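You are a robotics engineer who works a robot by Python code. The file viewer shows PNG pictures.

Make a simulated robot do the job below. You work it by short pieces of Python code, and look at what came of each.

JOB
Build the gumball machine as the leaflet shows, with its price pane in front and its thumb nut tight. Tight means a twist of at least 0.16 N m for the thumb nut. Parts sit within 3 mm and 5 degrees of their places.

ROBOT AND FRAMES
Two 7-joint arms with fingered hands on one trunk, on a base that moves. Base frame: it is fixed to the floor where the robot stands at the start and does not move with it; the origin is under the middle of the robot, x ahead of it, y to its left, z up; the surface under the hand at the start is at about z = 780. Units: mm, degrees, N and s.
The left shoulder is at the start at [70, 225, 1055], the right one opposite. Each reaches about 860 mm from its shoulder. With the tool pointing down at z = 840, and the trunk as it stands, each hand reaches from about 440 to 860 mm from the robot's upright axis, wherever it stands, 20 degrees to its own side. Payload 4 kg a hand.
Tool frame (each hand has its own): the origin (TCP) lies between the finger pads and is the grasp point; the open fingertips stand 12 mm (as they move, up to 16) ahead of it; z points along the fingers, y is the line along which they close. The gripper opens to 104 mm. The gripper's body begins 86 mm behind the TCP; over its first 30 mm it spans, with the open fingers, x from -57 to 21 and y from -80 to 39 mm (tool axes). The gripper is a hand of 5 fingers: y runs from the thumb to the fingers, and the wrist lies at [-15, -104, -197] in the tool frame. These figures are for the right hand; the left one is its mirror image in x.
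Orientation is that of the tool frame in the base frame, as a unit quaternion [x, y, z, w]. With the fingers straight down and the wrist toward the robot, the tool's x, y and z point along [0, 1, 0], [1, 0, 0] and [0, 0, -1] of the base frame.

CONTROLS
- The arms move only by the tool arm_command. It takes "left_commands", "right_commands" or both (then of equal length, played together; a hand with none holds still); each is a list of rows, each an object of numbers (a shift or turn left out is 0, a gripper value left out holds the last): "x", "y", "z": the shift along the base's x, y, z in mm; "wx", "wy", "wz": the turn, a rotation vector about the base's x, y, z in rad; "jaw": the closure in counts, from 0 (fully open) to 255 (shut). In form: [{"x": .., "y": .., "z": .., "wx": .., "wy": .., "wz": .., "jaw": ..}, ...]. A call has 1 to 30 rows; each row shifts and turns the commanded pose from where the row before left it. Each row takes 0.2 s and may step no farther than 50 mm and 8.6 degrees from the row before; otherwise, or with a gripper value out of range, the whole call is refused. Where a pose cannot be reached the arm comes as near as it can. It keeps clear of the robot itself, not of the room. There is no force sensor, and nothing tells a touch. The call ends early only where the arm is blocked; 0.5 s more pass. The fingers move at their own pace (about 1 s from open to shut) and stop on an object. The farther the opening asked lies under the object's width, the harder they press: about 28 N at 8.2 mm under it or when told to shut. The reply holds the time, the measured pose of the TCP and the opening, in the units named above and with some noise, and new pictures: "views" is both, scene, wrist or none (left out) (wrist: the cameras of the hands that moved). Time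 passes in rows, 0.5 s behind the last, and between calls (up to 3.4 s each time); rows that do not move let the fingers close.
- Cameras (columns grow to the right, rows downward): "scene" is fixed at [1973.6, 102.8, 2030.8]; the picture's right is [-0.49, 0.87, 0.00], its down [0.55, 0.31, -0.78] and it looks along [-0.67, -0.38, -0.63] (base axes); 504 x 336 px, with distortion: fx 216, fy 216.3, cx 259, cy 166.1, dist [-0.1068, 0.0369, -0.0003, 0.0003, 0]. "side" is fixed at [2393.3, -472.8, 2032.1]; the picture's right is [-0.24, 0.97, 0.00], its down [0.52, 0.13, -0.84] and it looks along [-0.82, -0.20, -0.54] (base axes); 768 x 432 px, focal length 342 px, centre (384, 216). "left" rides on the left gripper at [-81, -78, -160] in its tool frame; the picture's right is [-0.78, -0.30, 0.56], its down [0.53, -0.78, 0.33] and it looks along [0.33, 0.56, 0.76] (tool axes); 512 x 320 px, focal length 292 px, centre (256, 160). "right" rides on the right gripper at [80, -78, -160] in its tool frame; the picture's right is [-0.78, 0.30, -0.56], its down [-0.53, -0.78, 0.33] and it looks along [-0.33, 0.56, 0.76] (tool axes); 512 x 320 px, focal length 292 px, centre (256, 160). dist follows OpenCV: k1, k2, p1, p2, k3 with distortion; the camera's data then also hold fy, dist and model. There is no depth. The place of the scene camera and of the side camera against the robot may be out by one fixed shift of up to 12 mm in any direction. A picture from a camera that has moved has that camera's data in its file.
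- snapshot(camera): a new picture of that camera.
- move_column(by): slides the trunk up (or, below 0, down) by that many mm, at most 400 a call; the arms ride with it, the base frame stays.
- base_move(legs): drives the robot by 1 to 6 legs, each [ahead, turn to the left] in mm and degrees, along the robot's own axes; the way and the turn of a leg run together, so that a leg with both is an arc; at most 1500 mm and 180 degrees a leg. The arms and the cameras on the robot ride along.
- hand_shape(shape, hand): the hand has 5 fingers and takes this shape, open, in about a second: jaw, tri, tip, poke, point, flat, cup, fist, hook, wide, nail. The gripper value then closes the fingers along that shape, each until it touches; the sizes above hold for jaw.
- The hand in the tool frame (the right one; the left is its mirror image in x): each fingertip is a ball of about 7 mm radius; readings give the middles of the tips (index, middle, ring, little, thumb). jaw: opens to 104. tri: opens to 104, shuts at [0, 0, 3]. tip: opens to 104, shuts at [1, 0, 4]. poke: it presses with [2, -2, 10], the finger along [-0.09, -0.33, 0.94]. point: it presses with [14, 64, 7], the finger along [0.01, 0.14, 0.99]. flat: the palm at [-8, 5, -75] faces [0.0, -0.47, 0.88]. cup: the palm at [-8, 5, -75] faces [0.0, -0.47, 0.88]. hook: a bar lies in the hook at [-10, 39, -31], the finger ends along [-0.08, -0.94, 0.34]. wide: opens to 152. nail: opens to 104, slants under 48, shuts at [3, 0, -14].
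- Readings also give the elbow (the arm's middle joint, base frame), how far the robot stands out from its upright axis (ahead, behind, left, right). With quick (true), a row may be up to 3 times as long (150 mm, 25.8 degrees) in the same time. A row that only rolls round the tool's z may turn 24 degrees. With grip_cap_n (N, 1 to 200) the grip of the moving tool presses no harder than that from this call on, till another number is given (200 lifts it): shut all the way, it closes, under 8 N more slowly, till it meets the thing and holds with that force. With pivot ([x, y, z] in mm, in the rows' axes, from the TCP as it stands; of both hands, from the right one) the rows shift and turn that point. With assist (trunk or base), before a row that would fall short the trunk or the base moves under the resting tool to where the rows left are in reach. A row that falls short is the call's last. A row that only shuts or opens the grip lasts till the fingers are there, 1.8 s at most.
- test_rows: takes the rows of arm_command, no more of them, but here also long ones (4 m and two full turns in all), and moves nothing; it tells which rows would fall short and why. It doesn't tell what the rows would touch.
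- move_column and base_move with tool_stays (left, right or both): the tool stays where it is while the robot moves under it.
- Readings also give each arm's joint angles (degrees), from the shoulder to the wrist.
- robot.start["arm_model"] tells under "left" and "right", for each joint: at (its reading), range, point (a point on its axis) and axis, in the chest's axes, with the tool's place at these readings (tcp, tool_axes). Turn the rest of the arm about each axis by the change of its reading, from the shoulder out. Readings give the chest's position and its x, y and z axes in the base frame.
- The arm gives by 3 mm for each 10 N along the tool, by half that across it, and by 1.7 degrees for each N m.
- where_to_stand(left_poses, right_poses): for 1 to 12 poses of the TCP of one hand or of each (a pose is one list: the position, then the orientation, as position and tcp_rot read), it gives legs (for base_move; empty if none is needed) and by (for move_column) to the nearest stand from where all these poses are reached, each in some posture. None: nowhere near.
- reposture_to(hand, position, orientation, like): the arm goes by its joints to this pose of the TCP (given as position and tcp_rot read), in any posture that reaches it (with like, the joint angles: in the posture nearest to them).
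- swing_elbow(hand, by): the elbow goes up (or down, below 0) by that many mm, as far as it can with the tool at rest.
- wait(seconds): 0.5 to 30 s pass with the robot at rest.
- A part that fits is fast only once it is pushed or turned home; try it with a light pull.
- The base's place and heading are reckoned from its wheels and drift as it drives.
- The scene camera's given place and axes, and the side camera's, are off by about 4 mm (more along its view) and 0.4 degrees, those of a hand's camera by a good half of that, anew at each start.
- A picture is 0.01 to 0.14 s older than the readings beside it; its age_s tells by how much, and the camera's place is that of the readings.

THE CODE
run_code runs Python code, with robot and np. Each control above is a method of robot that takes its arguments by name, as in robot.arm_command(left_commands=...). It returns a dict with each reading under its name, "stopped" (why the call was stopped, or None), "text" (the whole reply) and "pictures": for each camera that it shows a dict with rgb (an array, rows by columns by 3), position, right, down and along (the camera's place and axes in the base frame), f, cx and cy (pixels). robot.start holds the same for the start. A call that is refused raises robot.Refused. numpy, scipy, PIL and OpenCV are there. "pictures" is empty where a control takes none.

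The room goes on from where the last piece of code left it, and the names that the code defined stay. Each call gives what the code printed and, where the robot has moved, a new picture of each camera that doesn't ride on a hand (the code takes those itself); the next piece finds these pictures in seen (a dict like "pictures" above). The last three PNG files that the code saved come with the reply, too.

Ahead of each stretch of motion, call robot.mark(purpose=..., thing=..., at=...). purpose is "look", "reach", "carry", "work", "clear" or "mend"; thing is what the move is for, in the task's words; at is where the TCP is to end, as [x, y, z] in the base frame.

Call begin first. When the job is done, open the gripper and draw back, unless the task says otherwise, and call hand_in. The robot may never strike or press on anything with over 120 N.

Request:
begin()

```text
The code runs in /workdir/runs/start0.
time_s: 0.0
left_position: [608.5, 46.5, 1051.6]
left_tcp_rot: [0.707, 0.707, 0.0, -0.001]
left_gripper_width: 103.5
left_shape: jaw
left_fingertips: [[-5.4, 57.7, 3.6], [10.7, 59.4, 3.9], [27.9, 59.8, -0.1], [42.7, 57.3, -18.7], [0.1, -59.7, 1.1]]
left_joint angles: [81.7, 6.0, -38.8, 83.9, 33.4, -115.2, 42.2]
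left_elbow: [397.6, 245.5, 1021.7]
right_position: [411.6, -417.7, 1063.3]
right_tcp_rot: [0.707, 0.707, 0.001, 0.0]
right_gripper_width: 103.8
right_shape: jaw
right_fingertips: [[6.7, 57.8, 2.4], [-11.4, 58.6, 3.9], [-28.4, 58.9, -0.2], [-42.9, 57.7, -19.2], [0.5, -59.3, 2.0]]
right_joint angles: [29.8, 111.5, -3.6, 115.4, 105.3, -71.2, 23.6]
right_elbow: [28.5, -533.4, 1166.9]
trunk travel left (down, up): [-550.0, 390.0]
robot x, y, heading: [-1.1, 1.0, -0.0]
stands out: [685.0, 270.0, 319.0, 608.0]
chest position: [0.3, -0.5, 1053.7]
chest axes: [[1.0, 0.0, -0.0002], [0.0, 1.0, 0.0002], [0.0002, -0.0002, 1.0]]
at 0 s; pictures: scene, side
```

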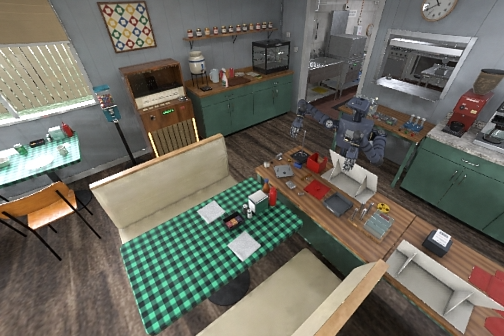

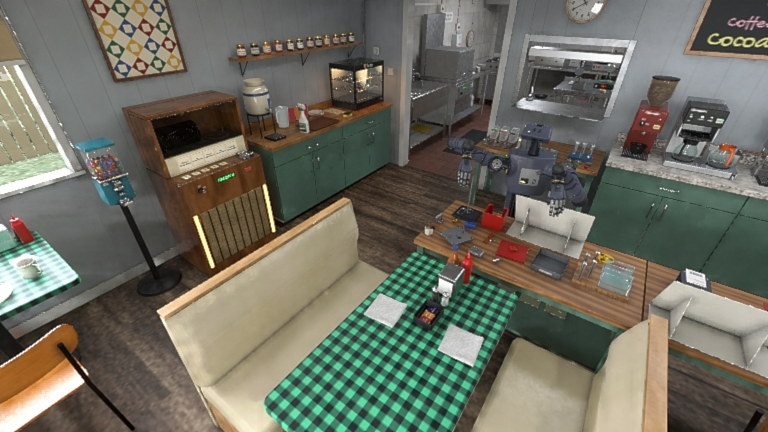

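```python
from PIL import Image
import cv2, json
print({k:(v if k not in('pictures','text') else '..') for k,v in robot.start.items()})
P={}
for c in ['scene','side','left','right']:
    r=robot.snapshot(camera=c)
    P[c]=r['pictures'][c]
    print(c,{k:v for k,v in P[c].items() if k!='rgb'})
def sv(name,img,box=None,s=3):
    im=Image.fromarray(np.asarray(img,dtype=np.uint8))
    if box: im=im.crop(box)
    im=im.resize((int(im.width*s),int(im.height*s)),Image.LANCZOS); im.save(name)
sv('side.png',P['side']['rgb'],(400,170,680,340),5)
sv('left.png',P['left']['rgb'],None,2.5)
sv('right.png',P['right']['rgb'],None,2.5)
```

```text
{'stopped': None, 'text': '..', 'time_s': 0.0, 'left_position': [608.5, 46.5, 1051.6], 'left_tcp_rot': [0.707, 0.707, 0.0, -0.001], 'left_gripper_width': 103.5, 'left_shape': 'jaw', 'left_fingertips': [[-5.4, 57.7, 3.6], [10.7, 59.4, 3.9], [27.9, 59.8, -0.1], [42.7, 57.3, -18.7], [0.1, -59.7, 1.1]], 'left_joint angles': [81.7, 6.0, -38.8, 83.9, 33.4, -115.2, 42.2], 'left_elbow': [397.6, 245.5, 1021.7], 'right_position': [411.6, -417.7, 1063.3], 'right_tcp_rot': [0.707, 0.707, 0.001, 0.0], 'right_gripper_width': 103.8, 'right_shape': 'jaw', 'right_fingertips': [[6.7, 57.8, 2.4], [-11.4, 58.6, 3.9], [-28.4, 58.9, -0.2], [-42.9, 57.7, -19.2], [0.5, -59.3, 2.0]], 'right_joint angles': [29.8, 111.5, -3.6, 115.4, 105.3, -71.2, 23.6], 'right_elbow': [28.5, -533.4, 1166.9], 'trunk travel left (down, up)': [-550.0, 390.0], 'robot x, y, heading': [-1.1, 1.0, -0.0], 'stands out': [685.0, 270.0, 319.0, 608.0], 'chest position': [0.3, -0.5, 1053.7], 'chest axes': [[1.0, 0.0, -0.0002], [0.0, 1.0, 0.0002], [0.0002, -0.0002, 1.0]], 'pictures': '..', 'arm_model': {'left': {'at': [81.72, 5.99, -38.78, 83.92, 33.41, -115.17, 42.24], 'range': [[-66.0, 170.0], [-23.0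, 147.0], [-147.0, 147.0], [2.0, 144.0], [-164.0, 164.0], [-115.0, 115.0], [-172.0, 172.0]], 'point': [[69.8, 155.2, 0.1], [69.8, 225.2, 0.0], [167.3, 235.5, -14.1], [398.2, 247.2, -31.9], [445.1, 190.2, 37.3], [504.2, 62.0, 193.8], [537.2, 62.0, 149.9]], 'axis': [[0.0, -1.0, 0.0002], [0.1439, 0.0002, 0.9896], [-0.9842, -0.1044, 0.1431], [-0.0096, -0.7754, -0.6314], [-0.2801, 0.6082, -0.7427], [-0.5366, -0.7407, -0.4043], [-0.6014, -0.0005, 0.799]], 'slides': [False, False, False, False, False, False, False], 'tcp': [608.5, 47.1, -3.5], 'tool_axes': [[-0.0007, 1.0, 0.0], [1.0, 0.0007, -0.0006], [-0.0006, 0.0, -1.0]]}, 'right': {'at': [29.77, 111.53, -3.57, 115.44, 105.31, -71.23, 23.64], 'range': [[-66.0, 170.0], [-23.0, 147.0], [-147.0, 147.0], [2.0, 144.0], [-164.0, 164.0], [-115.0, 115.0], [-172.0, 172.0]], 'point': [[69.8, -154.8, 0.1], [69.8, -224.8, 0.1], [51.8, -316.9, 31.7], [27.6, -532.2, 114.2], [119.9, -511.6, 150.1], [306.8, -431.7, 206.0], [339.9, -431.7, 162.1]], 'axis': [[0.0, -1.0, 0.0002], [-0.8679, -0.0001, -0.4967], [-0.1823, -0.9302, 0.3186], [-0.4071, 0.3663, 0.8367], [0.8865, 0.3791, 0.2654], [0.3196, -0.9163, 0.2412], [0.602, -0.0001, -0.7985]], 'slides': [False, False, False, False, False, False, False], 'tcp': [411.3, -416.7, 8.8], 'tool_axes': [[0.0007, 1.0, 0.0003], [1.0, -0.0007, 0.0003], [0.0003, 0.0003, -1.0]]}}}
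scene {'position': array([1973.6,  102.8, 2030.8]), 'right': array([-0.495 ,  0.8689,  0.    ]), 'down': array([ 0.5476,  0.3119, -0.7764]), 'along': array([-0.6747, -0.3843, -0.6302]), 'f': 216.0, 'cx': 259.0, 'cy': 166.1, 'fy': 216.3, 'dist': array([-0.1068,  0.0369, -0.0003,  0.0003,  0.    ]), 'model': 'radial', 'age_s': 0.024}
side {'position': array([2393.3, -472.8, 2032.1]), 'right': array([-0.2365,  0.9716,  0.    ]), 'down': array([ 0.5217,  0.127 , -0.8436]), 'along': array([-0.8197, -0.1995, -0.5369]), 'f': 342.1, 'cx': 384.0, 'cy': 216.0, 'age_s': 0.016}
left {'position': array([ 530.4,  -35.1, 1210.7]), 'right': array([-0.2953, -0.7758, -0.5576]), 'down': array([-0.7773,  0.5345, -0.3319]), 'along': array([ 0.5555,  0.3354, -0.7609]), 'f': 292.0, 'cx': 256.0, 'cy': 160.0, 'age_s': 0.023}
right {'position': array([ 334. , -336.8, 1222.8]), 'right': array([ 0.296 , -0.7773,  0.5552]), 'down': array([-0.7772, -0.5339, -0.3331]), 'along': array([ 0.5553, -0.3329, -0.7621]), 'f': 292.0, 'cx': 256.0, 'cy': 160.0, 'age_s': 0.025}
at 0 s; pictures: side.png, left.png, right.png
```

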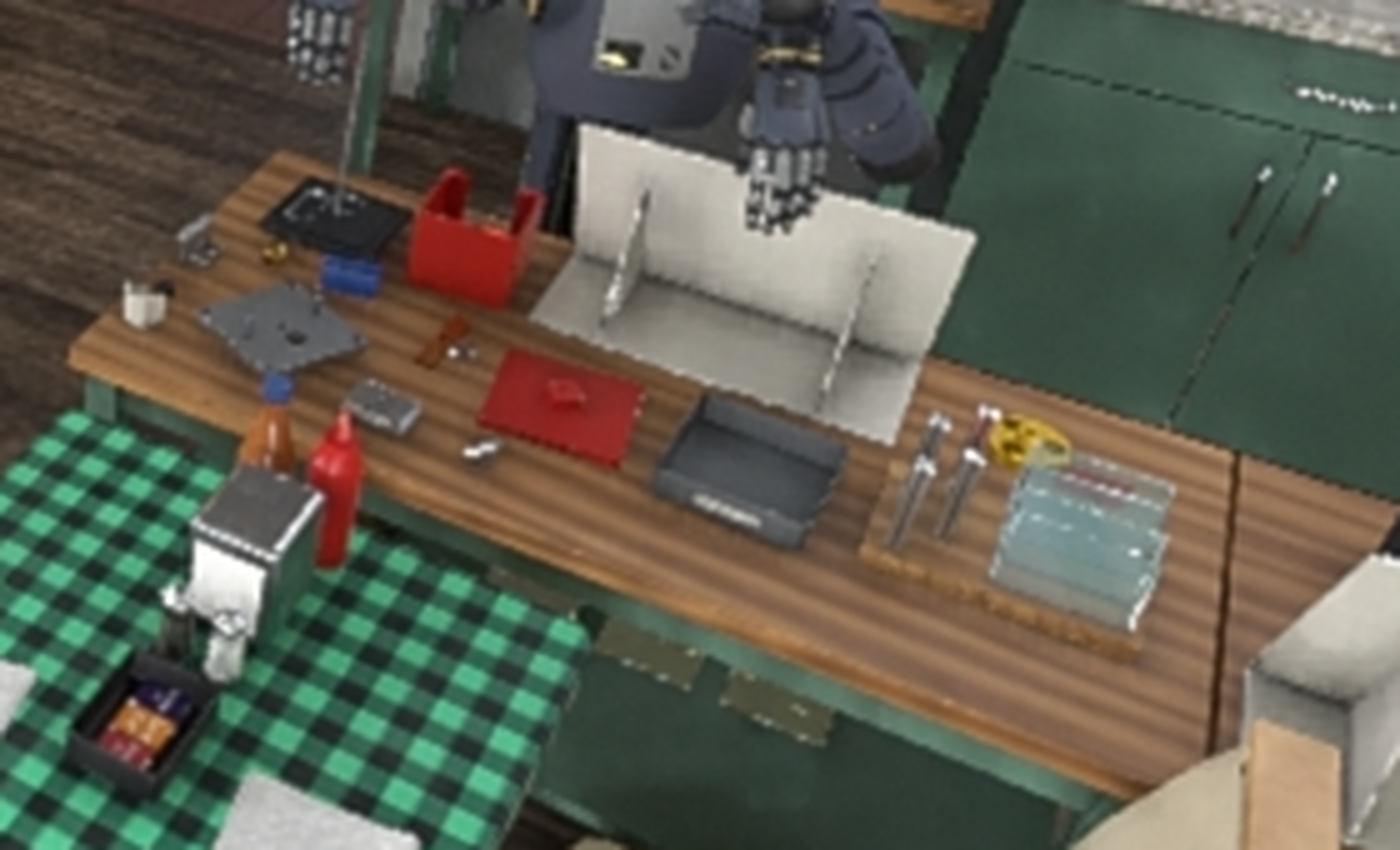

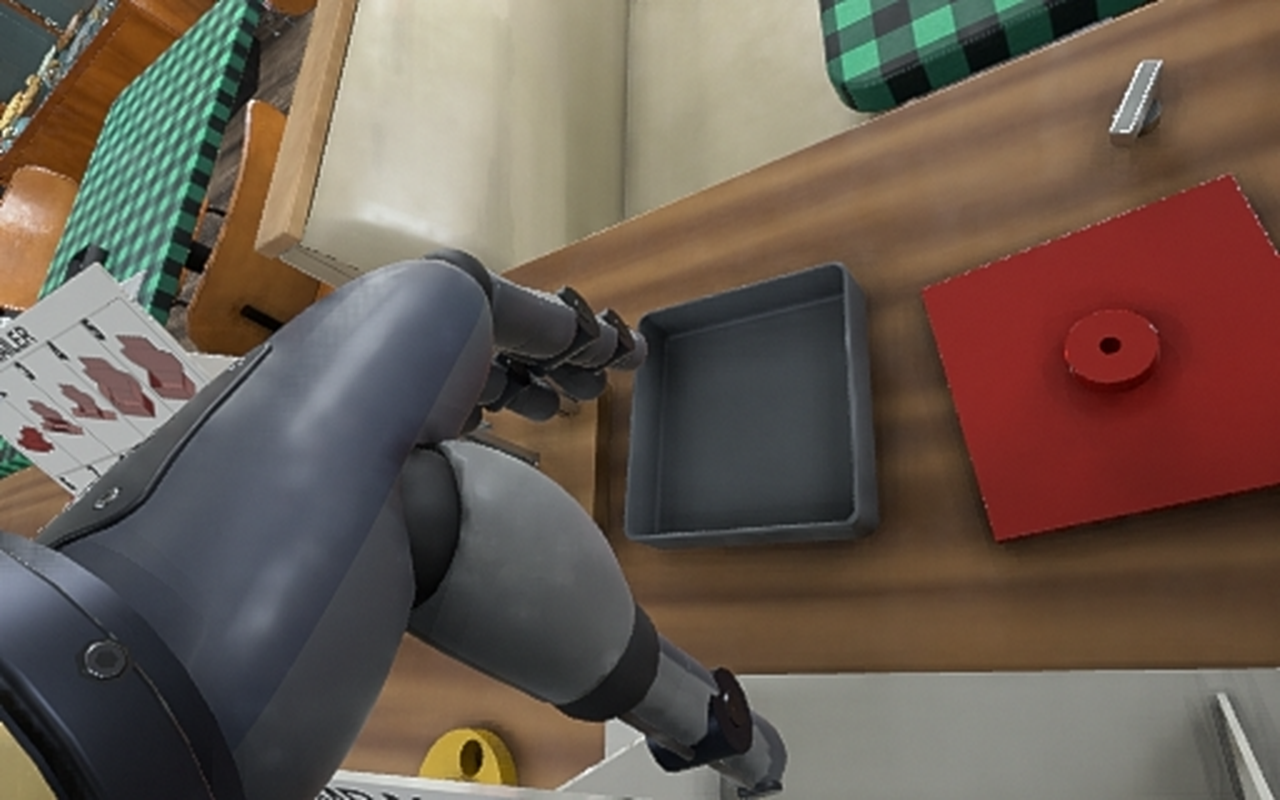

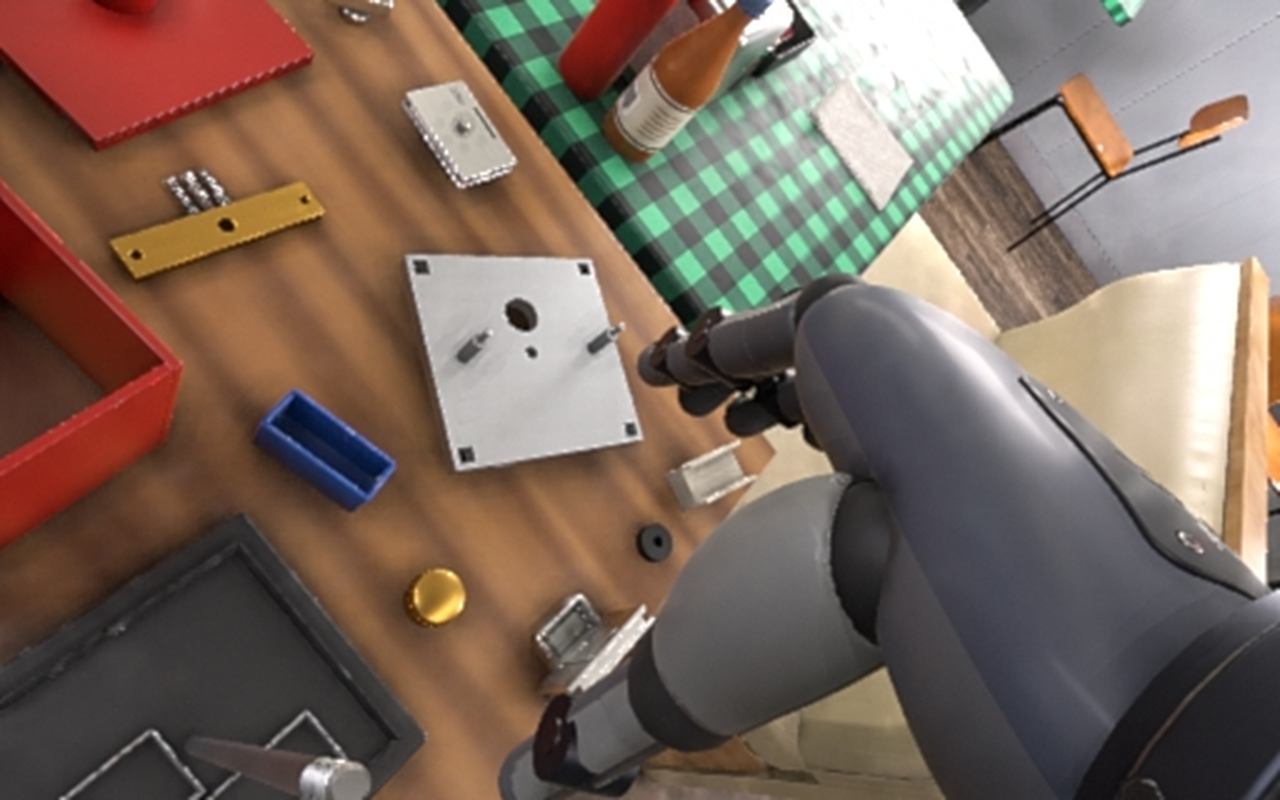

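```python
from scipy.spatial.transform import Rotation as Rot
np.set_printoptions(precision=1,suppress=True,linewidth=150)
def ray(p,u,v):
    if 'dist' in p and p.get('dist') is not None:
        K=np.array([[p['f'],0,p['cx']],[0,p.get('fy',p['f']),p['cy']],[0,0,1.]])
        x,y=cv2.undistortPoints(np.array([[[u,v]]],float),K,np.array(p['dist']))[0,0]
    else:
        x=(u-p['cx'])/p['f']; y=(v-p['cy'])/p['f']
    d=np.array(p['right'])*x+np.array(p['down'])*y+np.array(p['along'])
    return np.array(p['position'],float),d/np.linalg.norm(d)
def onz(p,u,v,z=780):
    o,d=ray(p,u,v); return o+d*(z-o[2])/d[2]
def proj(p,X):
    X=np.asarray(X,float)-p['position']
    z=X@p['along']; x=X@p['right']/z; y=X@p['down']/z
    if p.get('dist') is not None:
        k1,k2,p1,p2,k3=p['dist']; r2=x*x+y*y; k=1+k1*r2+k2*r2*r2
        x,y=x*k+2*p1*x*y+p2*(r2+2*x*x),y*k+p1*(r2+2*y*y)+2*p2*x*y
    return np.stack([p['cx']+p['f']*x,p['cy']+p.get('fy',p['f'])*y],-1)
def tri(*obs):
    A=np.zeros((3,3));b=np.zeros(3);R=[]
    for p,u,v in obs:
        o,d=ray(p,u,v);M=np.eye(3)-np.outer(d,d);A+=M;b+=M@o;R.append((M,o))
    X=np.linalg.solve(A,b)
    return X,[round(float(np.linalg.norm(M@(X-o))),1) for M,o in R]
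S=lambda x,y:(400+x/5-0.5,170+y/5-0.5)
for n,xy in dict(standFR=(530,320),standFL=(893,442),tblR=(72,350),tblRn=(280,152),seamn=(1238,455),seamf=(1215,752),base=(340,215),body=(470,290),bodyfr=(408,275),bodyfl=(503,308),lid=(562,405),tray=(750,490),rack1=(862,550),rack2=(1138,660),yellow=(1030,445),plate=(283,328),coin=(383,408),crank=(480,452),nut=(275,252),blue=(350,280),flap=(195,250),cup=(145,312)).items():
    print(n,onz(P['side'],*S(*xy)))
for z in [950,1000,1030,1060]:
    print(z,onz(P['side'],*S(582,125),z),onz(P['side'],*S(975,236),z))
sv('scene.png',P['scene']['rgb'],(245,130,425,260),7)
```

```text
standFR [ 500.2 -144.5  780. ]
standFL [652.7 245.6 780. ]
tblR [ 699.8 -695.6  780. ]
tblRn [ 142.7 -478.9  780. ]
seamn [585.3 619.8 780. ]
seamf [1067.2  432.2  780. ]
base [ 301.  -386.6  780. ]
body [ 448.8 -216.4  780. ]
bodyfr [ 431.9 -294.5  780. ]
bodyfl [ 480.8 -176.6  780. ]
lid [ 671.1 -117.4  780. ]
tray [779.7  73.5 780. ]
rack1 [853.6 173.1 780. ]
rack2 [957.6 402.4 780. ]
yellow [621.6 396.2 780. ]
plate [ 591.4 -446.3  780. ]
coin [ 726.7 -322.   780. ]
crank [ 782.8 -213.8  780. ]
nut [ 417.3 -467.8  780. ]
blue [ 461.9 -368.1  780. ]
flap [ 437.7 -572.4  780. ]
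cup [ 597.6 -618.9  780. ]
950 [283.  -99.1 950. ] [456.3 328.  950. ]
1000 [ 380.5 -116.3 1000. ] [ 545.8  291.  1000. ]
1030 [ 439.  -126.7 1030. ] [ 599.5  268.8 1030. ]
1060 [ 497.5 -137.  1060. ] [ 653.2  246.6 1060. ]
at 0 s; pictures: scene.png
```

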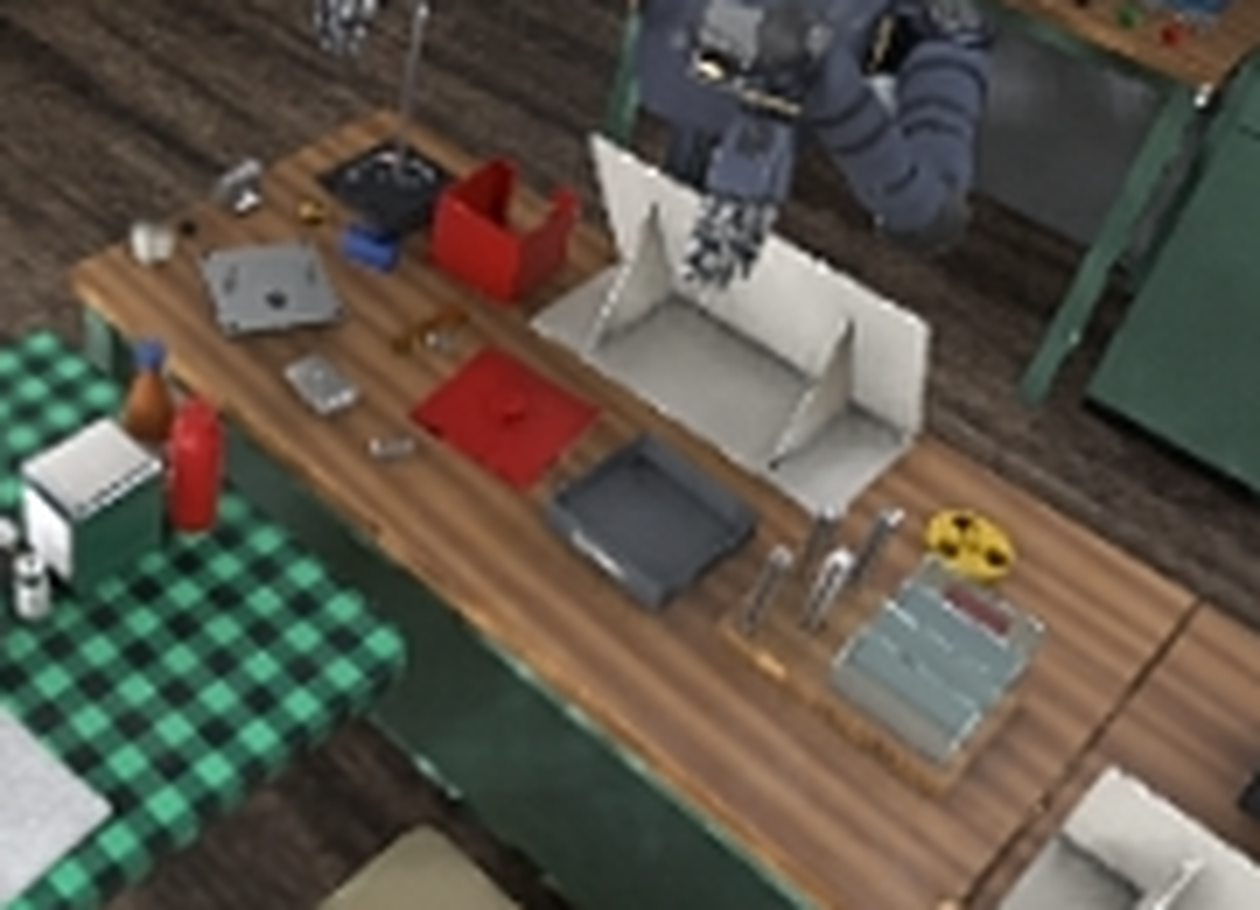

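```python
C=lambda x,y:(245+x/7-0.5,130+y/7-0.5)
H=lambda x,y:(x/2.5-0.5,y/2.5-0.5)
sd,sc,L0,R0=P['side'],P['scene'],P['left'],P['right']
print('TR',tri((sd,*S(582,125)),(sc,*C(592,133))))
print('TL',tri((sd,*S(975,236)),(sc,*C(930,326))))
print('BR',tri((sd,*S(580,255)),(sc,*C(618,265))))
print('BL',tri((sd,*S(925,358)),(sc,*C(918,437))))
print('FR',tri((sd,*S(530,320)),(sc,*C(530,326))))
print('FL',tri((sd,*S(893,442)),(sc,*C(838,520))))
print('rodtop',tri((sc,*C(422,8)),(R0,*H(345,780))))
print('rodbot',tri((sc,*C(402,165)),(sd,*S(338,208)),(R0,*H(190,745))))
print('nut',tri((sc,*C(312,212)),(sd,*S(275,252)),(R0,*H(437,597))))
print('lidknob',tri((sc,*C(507,403)),(sd,*S(565,390)),(L0,*H(1110,345))))
print('crank',tri((sc,*C(392,445)),(sd,*S(480,450)),(L0,*H(1137,98))))
print('hole',tri((sc,*C(277,298)),(sd,*S(295,337)),(R0,*H(521,314))))
print('post1',tri((sc,*C(780,555)),(sd,*S(925,465))))
print('post2',tri((sc,*C(890,515)),(sd,*S(990,413))))
print('glass',tri((sc,*C(1043,625)),(sd,*S(1175,487))))
sv('side_l.png',sd['rgb'],(620,240,768,400),7)
sv('left_l.png',L0['rgb'],(0,90,110,220),8)
```

```text
TR (array([ 391.1, -120. , 1010. ]), [4.3, 4.3])
TL (array([ 543.3,  290.8, 1000.6]), [1.9, 1.9])
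BR (array([275.7, -62. , 749.8]), [1.6, 1.6])
BL (array([396.5, 349.9, 733.2]), [0.7, 0.7])
FR (array([ 438.1, -133.3,  737.9]), [0.9, 0.9])
FL (array([558.3, 285.2, 711.1]), [0.9, 0.9])
rodtop (array([ 337.5, -369.2, 1087.9]), [1.8, 1.8])
rodbot (array([ 331.1, -376.6,  823.5]), [18.2, 20.1, 8.5])
nut (array([ 442. , -453.9,  798.8]), [8.6, 14.3, 8.7])
lidknob (array([ 680.9, -110.2,  814.2]), [10.5, 11.2, 3.9])
crank (array([ 800.4, -205. ,  803.8]), [12.3, 13.8, 5.2])
hole (array([ 636.9, -417.2,  807.1]), [8.9, 15.1, 8.9])
post1 (array([805.5, 219.2, 867.5]), [1.1, 1.1])
post2 (array([687.4, 312.9, 861.8]), [0.2, 0.2])
glass (array([753.2, 475.7, 848.3]), [3.1, 3.1])
at 0 s; pictures: side_l.png, left_l.png
```

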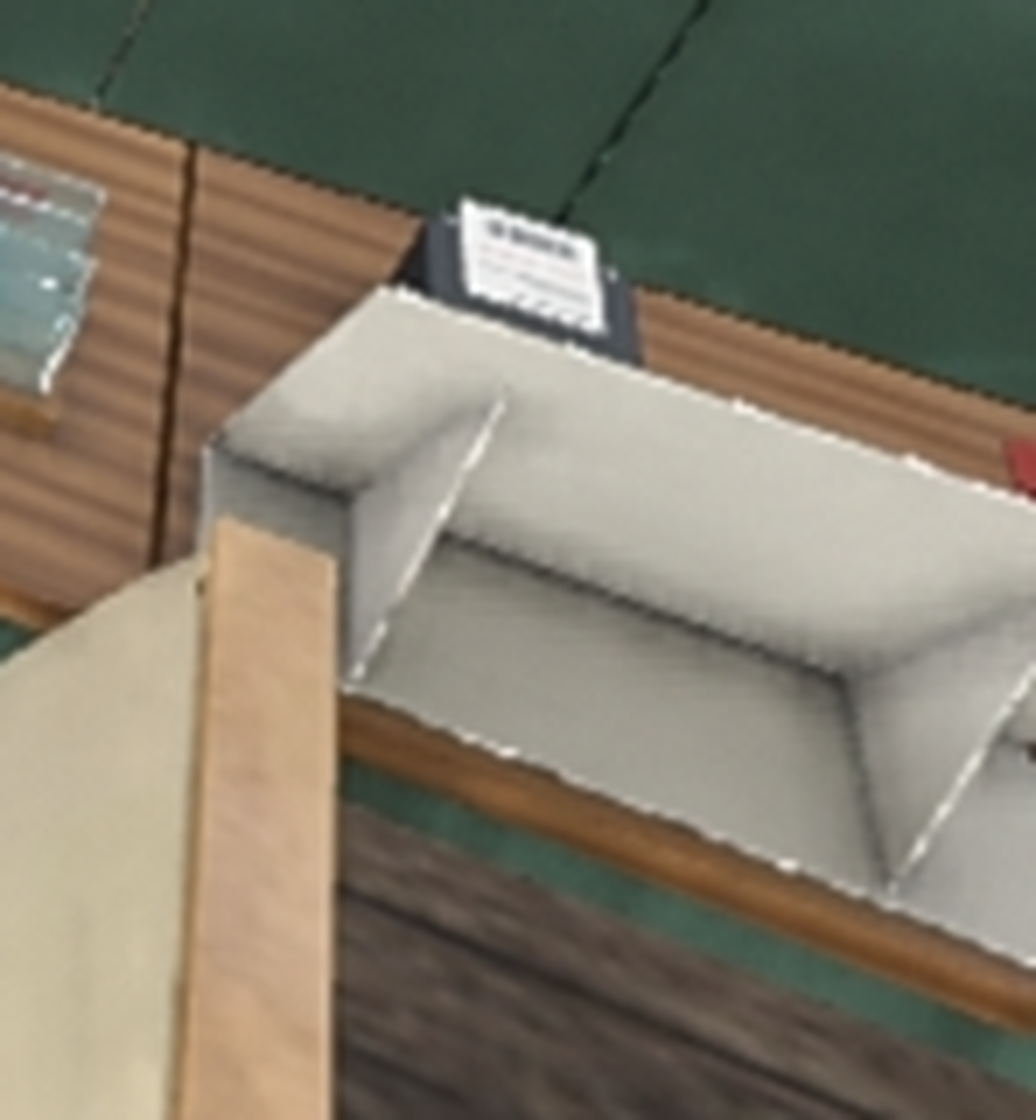

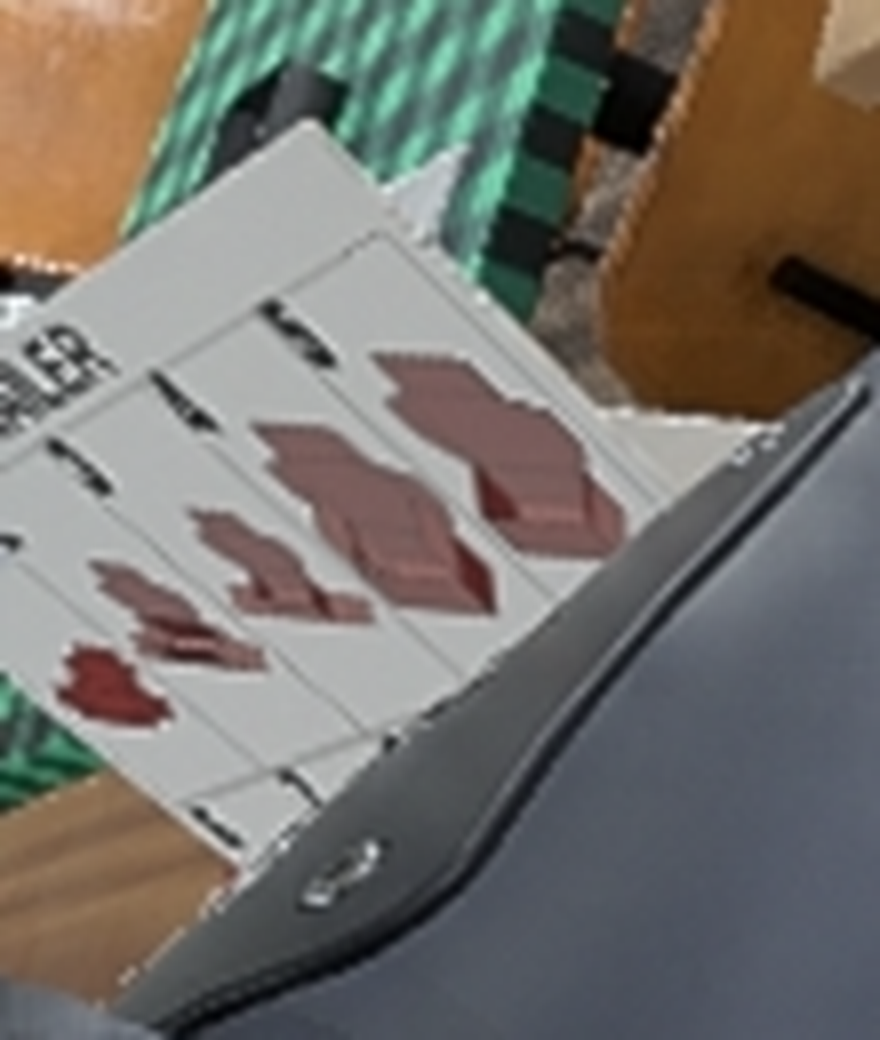

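```python
sv('side_b.png',sd['rgb'],(430,90,660,260),6)
sv('scene_b.png',sc['rgb'],(290,80,470,210),7)
a=onz(L0,*H(500,273));b=onz(L0,*H(1158,5));print(a,b,np.degrees(np.arctan2(*(a-b)[1::-1]))-90)
a=onz(R0,*H(440,5));b=onz(R0,*H(774,452));print(a,b,np.degrees(np.arctan2(*(a-b)[1::-1]))-90)
a=onz(L0,*H(740,678),783);b=onz(L0,*H(1275,669),783);print(a,b,np.degrees(np.arctan2(*(a-b)[1::-1]))-90)
```

```text
[1073.   248.5  780. ] [ 869.7 -257.6  780. ] -21.88706207767713
[ 874.  -233.6  780. ] [ 693.2 -667.7  780. ] -22.611639708790108
[628.6 157.4 783. ] [534.8 -79.6 783. ] -21.59257354701637
at 0 s; pictures: side_b.png, scene_b.png
```

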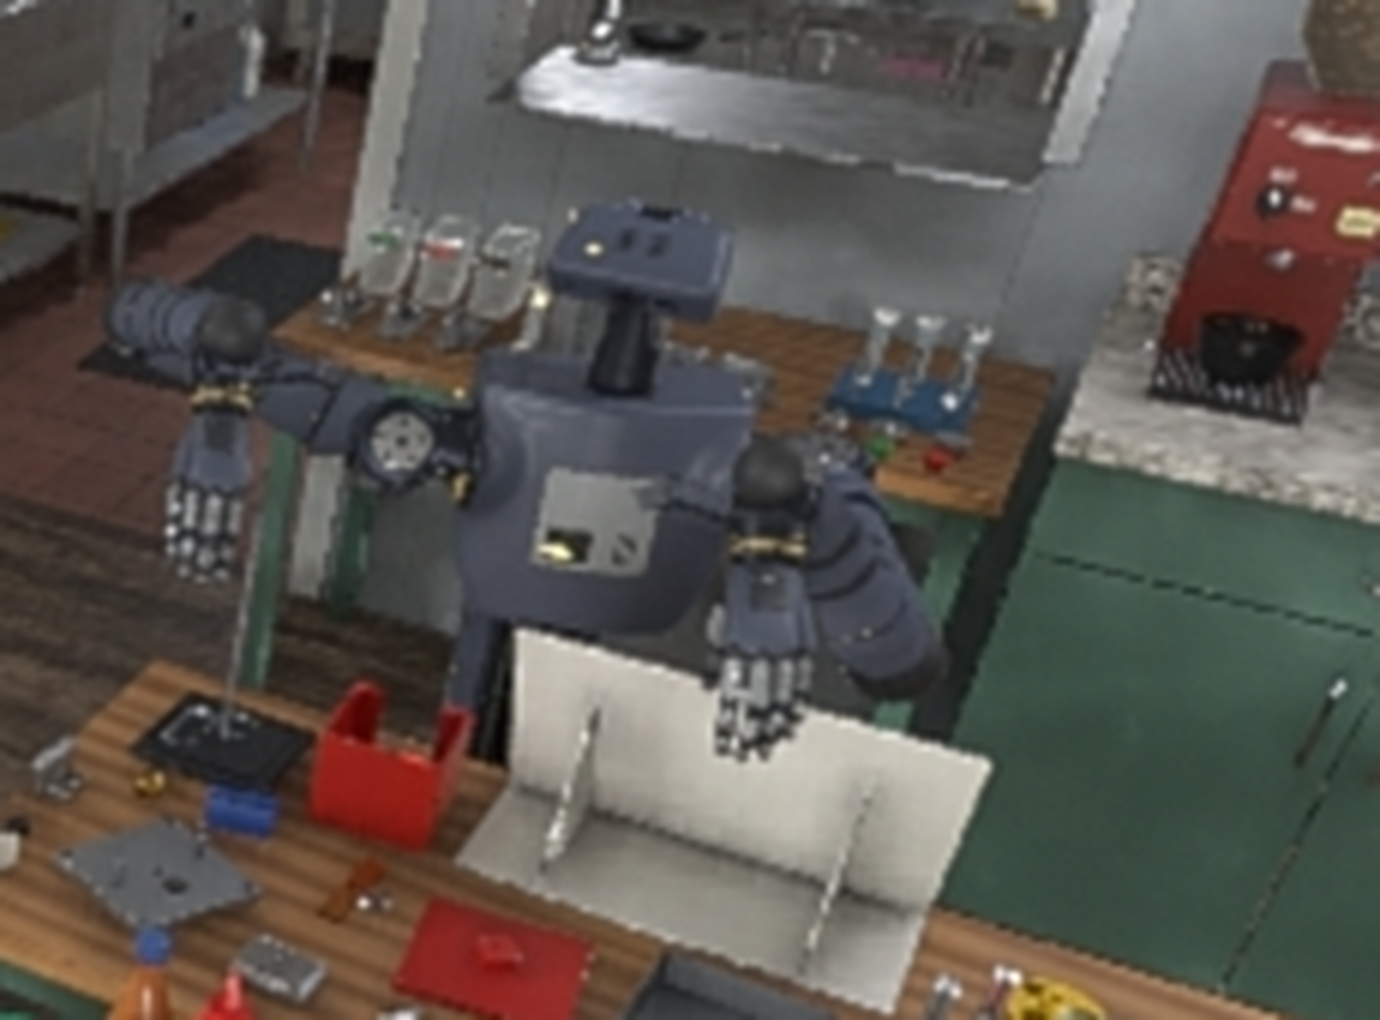

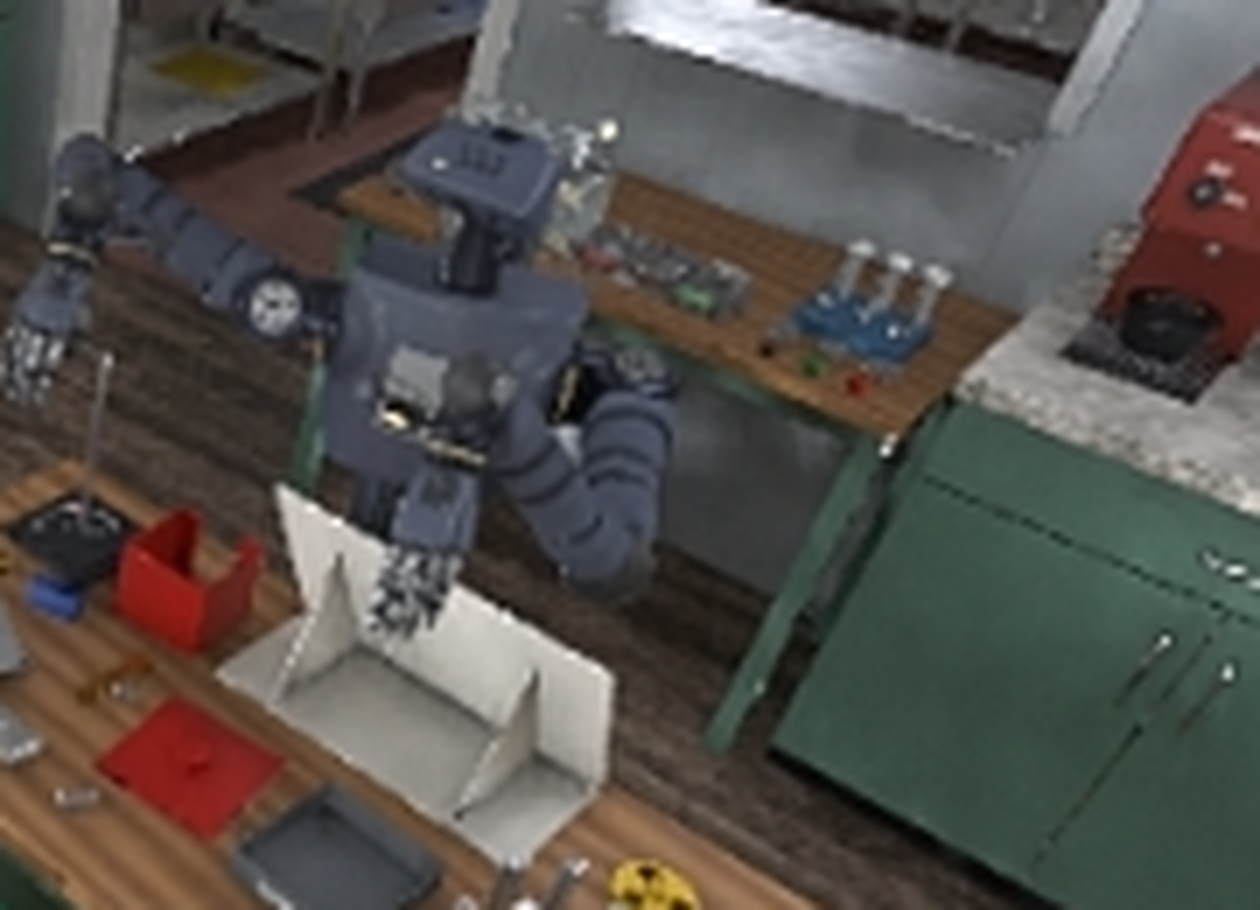

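```python
TH=np.radians(-22.0)
U=np.array([np.cos(TH),np.sin(TH),0]);V=np.array([-np.sin(TH),np.cos(TH),0]);Z=np.array([0,0,1.])
M=np.stack([U,V,Z],1)
toC=lambda X:np.asarray(X,float)@M
toB=lambda X:np.asarray(X,float)@M.T
S2=lambda x,y:(430+x/6-0.5,90+y/6-0.5);C2=lambda x,y:(290+x/7-0.5,80+y/7-0.5)
for n,(a,b) in dict(c1=((1000,500),(893,428)),c2=((272,330),(337,198)),cab=((1060,435),(955,380))).items():
    X,e=tri((sd,*S2(*a)),(sc,*C2(*b)));print(n,X,toC(X),e, toC(onz(sd,*S2(*a),780)))
print('leg',toC(onz(sc,*C2(715,755),0)),'cab',toC(onz(sc,*C2(775,755),0)),toC(onz(sc,*C2(1030,895),0)))
for n,xy in dict(standFR=(530,320),standFL=(893,442),tblR=(72,350),tblRn=(280,152),seamn=(1238,455),seamf=(1215,752),base=(340,215),bodyfr=(408,275),bodyfl=(503,308),lid=(562,405),tray=(750,490),rack1=(862,550),rack2=(1138,660),yellow=(1030,445),plate=(283,328),coin=(383,408),crank=(480,452),nut=(275,252),blue=(350,280),flap=(195,250),cup=(145,312)).items():
    print(n,toC(onz(sd,*S(*xy))))
print(toC([391,-120,1005]),toC([543,291,1005]),toC([337.5,-369.2,1088]))
print(toC(robot.start['left_position']),toC(robot.start['right_position']))
```

```text
c1 [-759.7  706.   724.6] [-968.9  370.   724.6] [7.2, 7.2] [-809.4  377.3  780. ]
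c2 [-1180.9  -357.3   730.8] [-961.1 -773.7  730.8] [1.5, 1.5] [-837.7 -728.8  780. ]
cab [-778.3  760.1  826.1] [-1006.3   413.2   826.1] [6.9, 6.9] [-1117.3   414.8   780. ]
leg [-905.1  368.9   -0. ] cab [-1002.5   448.3     0. ] [-1015.6   925.1     0. ]
standFR [517.9  53.4 780. ]
standFL [513.2 472.2 780. ]
tblR [ 909.5 -382.8  780. ]
tblRn [ 311.7 -390.5  780. ]
seamn [310.5 793.9 780. ]
seamf [827.6 800.5 780. ]
base [ 423.9 -245.7  780. ]
bodyfr [ 510.8 -111.3  780. ]
bodyfl [512.   16.4 780. ]
lid [666.2 142.6 780. ]
tray [695.4 360.2 780. ]
rack1 [726.6 480.3 780. ]
rack2 [737.1 731.8 780. ]
yellow [427.9 600.2 780. ]
plate [ 715.6 -192.2  780. ]
coin [794.4 -26.3 780. ]
crank [805.9  95.  780. ]
nut [ 562.2 -277.4  780. ]
blue [ 566.2 -168.3  780. ]
flap [ 620.3 -366.8  780. ]
cup [ 785.9 -349.9  780. ]
[ 407.5   35.2 1005. ] [ 394.5  473.2 1005. ] [ 451.2 -215.9 1088. ]
[ 546.8  271.1 1051.6] [ 538.1 -233.1 1063.3]
at 0 s; pictures: none, as the robot has not moved
```

```python
from scipy.optimize import least_squares
AM=robot.start['arm_model']
def fk(h,q,pts=False):
    m=AM[h];R=np.eye(3);t=np.zeros(3);ps=[]
    for i in range(7):
        p=np.array(m['point'][i]);a=np.array(m['axis'][i]);a=a/np.linalg.norm(a)
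        ps.append(R@p+t)
        Ri=Rot.from_rotvec(a*np.radians(q[i]-m['at'][i])).as_matrix()
        t=t+R@(p-Ri@p);R=R@Ri
    T=R@np.array(m['tcp'])+t;RT=R@np.array(m['tool_axes']).T
    return (T,RT,np.array(ps)) if pts else (T,RT)
def ik(h,p,R,q0,w=0.02):
    rg=np.array(AM[h]['range']);q0=np.clip(np.array(q0,float),rg[:,0]+.5,rg[:,1]-.5)
    def f(q):
        T,RT=fk(h,q);return np.r_[T-p,Rot.from_matrix(RT@R.T).as_rotvec()*300,w*(q-q0)]
    s=least_squares(f,q0,bounds=(rg[:,0],rg[:,1]));e=f(s.x)
    return s.x,np.linalg.norm(e[:3]),np.degrees(np.linalg.norm(e[3:6])/300)
for h in('left','right'):
    T,RT,ps=fk(h,AM[h]['at'],True);print(ps,np.linalg.norm(ps[3]-ps[1]),np.linalg.norm(ps[5]-ps[3]),RT.T@(ps[5]-T))
RD=np.array([[0,1,0],[1,0,0],[0,0,-1.]]).T
def Rt(yaw=0,pitch=0,roll=0):
    # yaw about up, pitch>0 swings fingers forward, roll>0 swings fingers to the left
    return Rot.from_euler('z',yaw,degrees=True).as_matrix()@Rot.from_euler('y',-pitch,degrees=True).as_matrix()@Rot.from_euler('x',roll,degrees=True).as_matrix()@RD
CAM={}
for h in('left','right'):
    p=P[h];R=Rot.from_quat(robot.start[h+'_tcp_rot']).as_matrix();T=np.array(robot.start[h+'_position'])
    CAM[h]=(R.T@(p['position']-T),R.T@np.stack([p['right'],p['down'],p['along']],1));print(CAM[h][0],np.round(CAM[h][1].T,3).tolist())
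def vcam(h,T,R):
    c,A=CAM[h];A=R@A
    return dict(position=T+R@c,right=A[:,0],down=A[:,1],along=A[:,2],f=292.,cx=256.,cy=160.)
leaf=np.array([[403,473,1005],[403,35,1005],[335,35,785],[335,473,785.]])
for yaw,pit,T in [(0,45,(270,330,930)),(0,50,(260,330,900)),(-20,45,(260,330,900)),(0,30,(260,330,880)),(-30,40,(260,330,880)),(0,45,(230,380,880))]:
    R=Rt(yaw,pit);c=vcam('left',np.array(T,float),R);print(yaw,pit,T,c['position'],proj(c,leaf).round().tolist())
```

```text
[[ 69.8 155.2   0.1]
 [ 69.8 225.2   0. ]
 [167.3 235.5 -14.1]
 [398.2 247.2 -31.9]
 [445.1 190.2  37.3]
 [504.2  62.  193.8]
 [537.2  62.  149.9]] 330.6783482479613 310.60510298448094 [  15.  -104.4 -197.2]
[[  69.8 -154.8    0.1]
 [  69.8 -224.8    0.1]
 [  51.8 -316.9   31.7]
 [  27.6 -532.2  114.2]
 [ 119.9 -511.6  150.1]
 [ 306.8 -431.7  206. ]
 [ 339.9 -431.7  162.1]] 330.59705080354246 310.6125077970944 [ -15.  -104.4 -197.2]
[ -81.4  -78.3 -159.1] [[-0.777, -0.295, 0.557], [0.534, -0.777, 0.334], [0.334, 0.557, 0.761]]
[  81.1  -77.4 -159.5] [[-0.777, 0.297, -0.556], [-0.534, -0.778, 0.331], [-0.334, 0.554, 0.762]]
0 45 (270, 330, 930) [102.1 248.6 987.1] [[149.0, 170.0], [555.0, -155.0], [809.0, 113.0], [247.0, 347.0]]
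0 50 (260, 330, 900) [ 87.8 248.6 942.3] [[148.0, 154.0], [526.0, -159.0], [796.0, 80.0], [234.0, 332.0]]
-20 45 (260, 330, 900) [ 74.4 311.  957.1] [[84.0, 182.0], [402.0, -62.0], [563.0, 96.0], [206.0, 372.0]]
0 30 (260, 330, 880) [112.6 248.6 978.6] [[86.0, 118.0], [526.0, -322.0], [697.0, 16.0], [216.0, 279.0]]
-30 40 (260, 330, 880) [ 78.8 340.7 951.5] [[25.0, 187.0], [343.0, -57.0], [481.0, 82.0], [183.0, 379.0]]
0 45 (230, 380, 880) [ 62.1 298.6 937.1] [[166.0, 107.0], [558.0, -240.0], [795.0, -6.0], [262.0, 271.0]]
at 0 s; pictures: none, as the robot has not moved
```

```python
poly=np.array([(0,530),(45,540),(260,345),(330,290),(400,260),(460,248),(495,275),(570,288),(645,335),(645,370),(600,400),(545,420),(490,415),(470,440),(560,480),(635,600),(720,670),(785,740),(780,800),(740,800),(650,765),(620,720),(560,712),(410,635),(330,790),(0,800)])/2.5
mask=np.ones((320,512),np.uint8);cv2.fillPoly(mask,[poly.astype(np.int32)],0)
mask[0]=0;mask[-1]=0;mask[:,0]=0;mask[:,-1]=0
DT=cv2.distanceTransform(mask,cv2.DIST_L2,5)
def free(h,uv):
    u=uv[...,0] if h=='left' else 511-uv[...,0];v=uv[...,1]
    ok=(u>=0)&(u<511)&(v>=0)&(v<319)
    return np.where(ok,DT[np.clip(v,0,319).astype(int),np.clip(u,0,511).astype(int)],0)
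def leafpts(v0,v1,n=7):
    a,b=np.meshgrid(np.linspace(v0,v1,n),np.linspace(0,1,n));return np.stack([335+68*b,a,785+220*b],-1).reshape(-1,3)
ln=np.array([-220,0,68.]);ln/=np.linalg.norm(ln)
handp=np.array([[-6,66,8],[28,66,6],[45,60,-15],[0,-66,8],[15,-104,-197],[-81,-78,-160.]])
rng=np.random.default_rng(0);res=[]
def score(T,R,X):
    c=vcam('left',T,R);uv=proj(c,X);cov=(free('left',uv)>2).mean()
    d1=proj(c,X+[0,1,0])-uv;d2=proj(c,X+[.3,0,.95])-uv
    s=np.linalg.svd(np.stack([d1,d2],-1),compute_uv=False)[:,1]
    return cov,s.mean()
for nm,X in(('all',leafpts(35,473)),('half',leafpts(245,473))):
  res=[]
  for i in range(40000):
    y,p,r=rng.uniform(-50,50),rng.uniform(10,90),rng.uniform(-60,60)
    T=np.array([rng.uniform(120,320),rng.uniform(100,500),rng.uniform(850,1080)]);R=Rt(y,p,r)
    hp=T+handp@R.T
    if ((hp-[335,0,785])@ln).min()<55: continue
    cov,s=score(T,R,X)
    if cov>0.97: res.append((s,cov,y,p,r,*T))
  res.sort(reverse=True)
  print(nm)
  for x in res[:10]:
    R=Rt(*x[2:5]);q,e,ea=ik('left',np.array(x[5:])-[-214,-41,1154],R,[20,20,-20,100,0,-40,0]);print(np.round(x,2).tolist(),q,round(e),round(ea))
```

```text
all
[0.59, 0.98, -32.29, 11.79, 59.55, 133.93, 146.09, 1074.17] [  15.3  -23.   -50.2  144.   -74.4 -103.4  -56.8] 63 9
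[0.51, 0.98, -11.27, 14.8, 47.02, 155.1, 103.71, 1072.2] [  20.7  -23.   -49.3  144.   -78.8 -112.7  -43.7] 2 0
half
[0.92, 0.98, 30.43, 26.62, -53.23, 216.09, 460.38, 865.01] [ -4.6  14.5  58.4  97.8  84.9 -69.5 -21. ] 0 0
[0.91, 0.98, 10.89, 29.67, -22.36, 244.71, 466.26, 959.24] [ -0.4  29.   51.6 110.   69.2 -74.9 -14.5] 0 0
[0.9, 0.98, 35.54, 44.18, -49.3, 214.87, 450.89, 867.59] [-45.4  45.9  26.3 102.1  24.7  23.   60.5] 0 0
[0.9, 0.98, 33.5, 26.01, -54.87, 203.02, 449.45, 863.12] [ -7.8  11.4  58.7 101.9  85.6 -66.8 -19.1] 0 0
[0.87, 0.98, 29.24, 19.53, -54.09, 229.95, 466.92, 911.96] [ -1.1  21.4  57.   99.8  79.5 -74.9  -5.1] 0 0
[0.87, 0.98, -43.5, 14.92, 46.45, 230.6, 437.21, 1020.43] [ -7.9  38.1  47.8 129.   63.8 -73.2 -56.2] 0 0
[0.85, 0.98, -40.29, 21.78, 34.89, 238.84, 435.62, 1038.2] [  2.   38.9  47.6 123.1  69.2 -81.9 -48.8] 0 0
[0.85, 1.0, -49.18, 10.96, 48.37, 234.05, 426.62, 1036.5] [ -3.2  40.3  46.5 128.6  66.5 -78.8 -60.1] 0 0
[0.85, 0.98, -8.94, 38.98, -16.18, 249.32, 493.89, 987.88] [ 11.9  32.9  55.7  93.6  82.  -88.3 -38.3] 0 0
[0.84, 0.98, -47.57, 16.34, 58.99, 212.48, 396.68, 988.7] [-39.8  41.3  45.4 138.6  51.3 -35.6 -48.3] 0 0
at 0 s; pictures: none, as the robot has not moved
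```

```python
import pickle,time
ST={}
def upd(r):
    for k,v in r.items():
        if k not in('pictures','text') and v is not None: ST[k]=v
    ST['stopped']=r.get('stopped')
    return r
upd(robot.start)
def pose(h):
    return toC(ST[h+'_position']),M.T@Rot.from_quat(ST[h+'_tcp_rot']).as_matrix()
def ypr(R):
    a=Rot.from_matrix(R@RD.T).as_euler('ZYX',degrees=True);return np.array([a[0],-a[1],a[2]])
def show(hs=('left','right')):
    for h in hs:
        T,R=pose(h);print(h,T,'ypr',ypr(R),'w',ST[h+'_gripper_width'],'q',ST[h+'_joint angles'],'elb',toC(ST[h+'_elbow']))
    print('t',ST['time_s'],'chest',toC(ST['chest position']),'head',round(ST['robot x, y, heading'][2]+22,1),'stopped',ST['stopped'])
def cpic(p):
    q=dict(p)
    for k in('position','right','down','along'): q[k]=toC(p[k])
    return q
def mark(purpose,thing,at): robot.mark(purpose=purpose,thing=thing,at=[round(float(x),1) for x in toB(at)])
mark('look','leaflet',[260,200,920])
r=upd(robot.move_column(by=100));show()
r=upd(robot.base_move(legs=[[-220,-22]]));show();print(r['text'])
```

```text
left [ 548.   270.5 1150.9] ypr [22.  -0.1  0.1] w 103.5 q [81.6, 6.0, -38.9, 84.0, 33.4, -115.1, 42.3] elb [ 278.3  377.  1122.4]
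right [ 538.7 -232.6 1162.2] ypr [22.  -0.   0.2] w 103.8 q [29.8, 111.5, -3.6, 115.5, 105.3, -71.2, 23.7] elb [ 224.2 -484.3 1268.6]
t 1.8 chest [   0.7   -0.9 1153.9] head 22.0 stopped None
left [ 387.6    2.9 1151.4] ypr [-0.2 -0.   0. ] w 103.5 q [81.8, 6.0, -38.8, 83.8, 33.4, -115.1, 42.2] elb [ 176.8  203.2 1124.1]
right [ 187.3 -459.7 1163. ] ypr [-0.3  0.1  0.1] w 103.6 q [29.7, 111.5, -3.5, 115.4, 105.3, -71.3, 23.6] elb [-196.  -571.9 1270. ]
t 3.9 chest [-223.4  -42.1 1155.5] head 0.0 stopped None
time_s: 3.9
left_position: [360.5, -142.5, 1151.4]
left_tcp_rot: [0.83, 0.558, 0.0, 0.0]
left_gripper_width: 103.5
left_shape: jaw
left_fingertips: [[-5.4, 57.7, 3.6], [10.7, 59.4, 3.9], [27.9, 59.8, -0.1], [42.7, 57.3, -18.7], [0.1, -59.7, 1.1]]
left_joint angles: [81.8, 6.0, -38.8, 83.8, 33.4, -115.1, 42.2]
left_elbow: [240.1, 122.2, 1124.1]
right_position: [1.4, -496.4, 1163.0]
right_tcp_rot: [0.83, 0.557, 0.001, 0.0]
right_gripper_width: 103.6
right_shape: jaw
right_fingertips: [[6.7, 57.8, 2.4], [-11.4, 58.6, 3.9], [-28.4, 58.9, -0.2], [-42.9, 57.7, -19.2], [0.5, -59.3, 2.0]]
right_joint angles: [29.7, 111.5, -3.5, 115.4, 105.3, -71.3, 23.6]
right_elbow: [-396.0, -456.8, 1270.0]
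trunk travel left (down, up): [-650.0, 290.0]
robot x, y, heading: [-219.9, 42.4, -22.0]
stands out: [684.0, 270.0, 319.0, 608.0]
chest position: [-222.9, 44.7, 1155.5]
chest axes: [[0.9257, -0.3783, 0.0011], [0.3783, 0.9257, 0.0004], [-0.0011, 0.0, 1.0]]
at 4 s; pictures: scene, side
```

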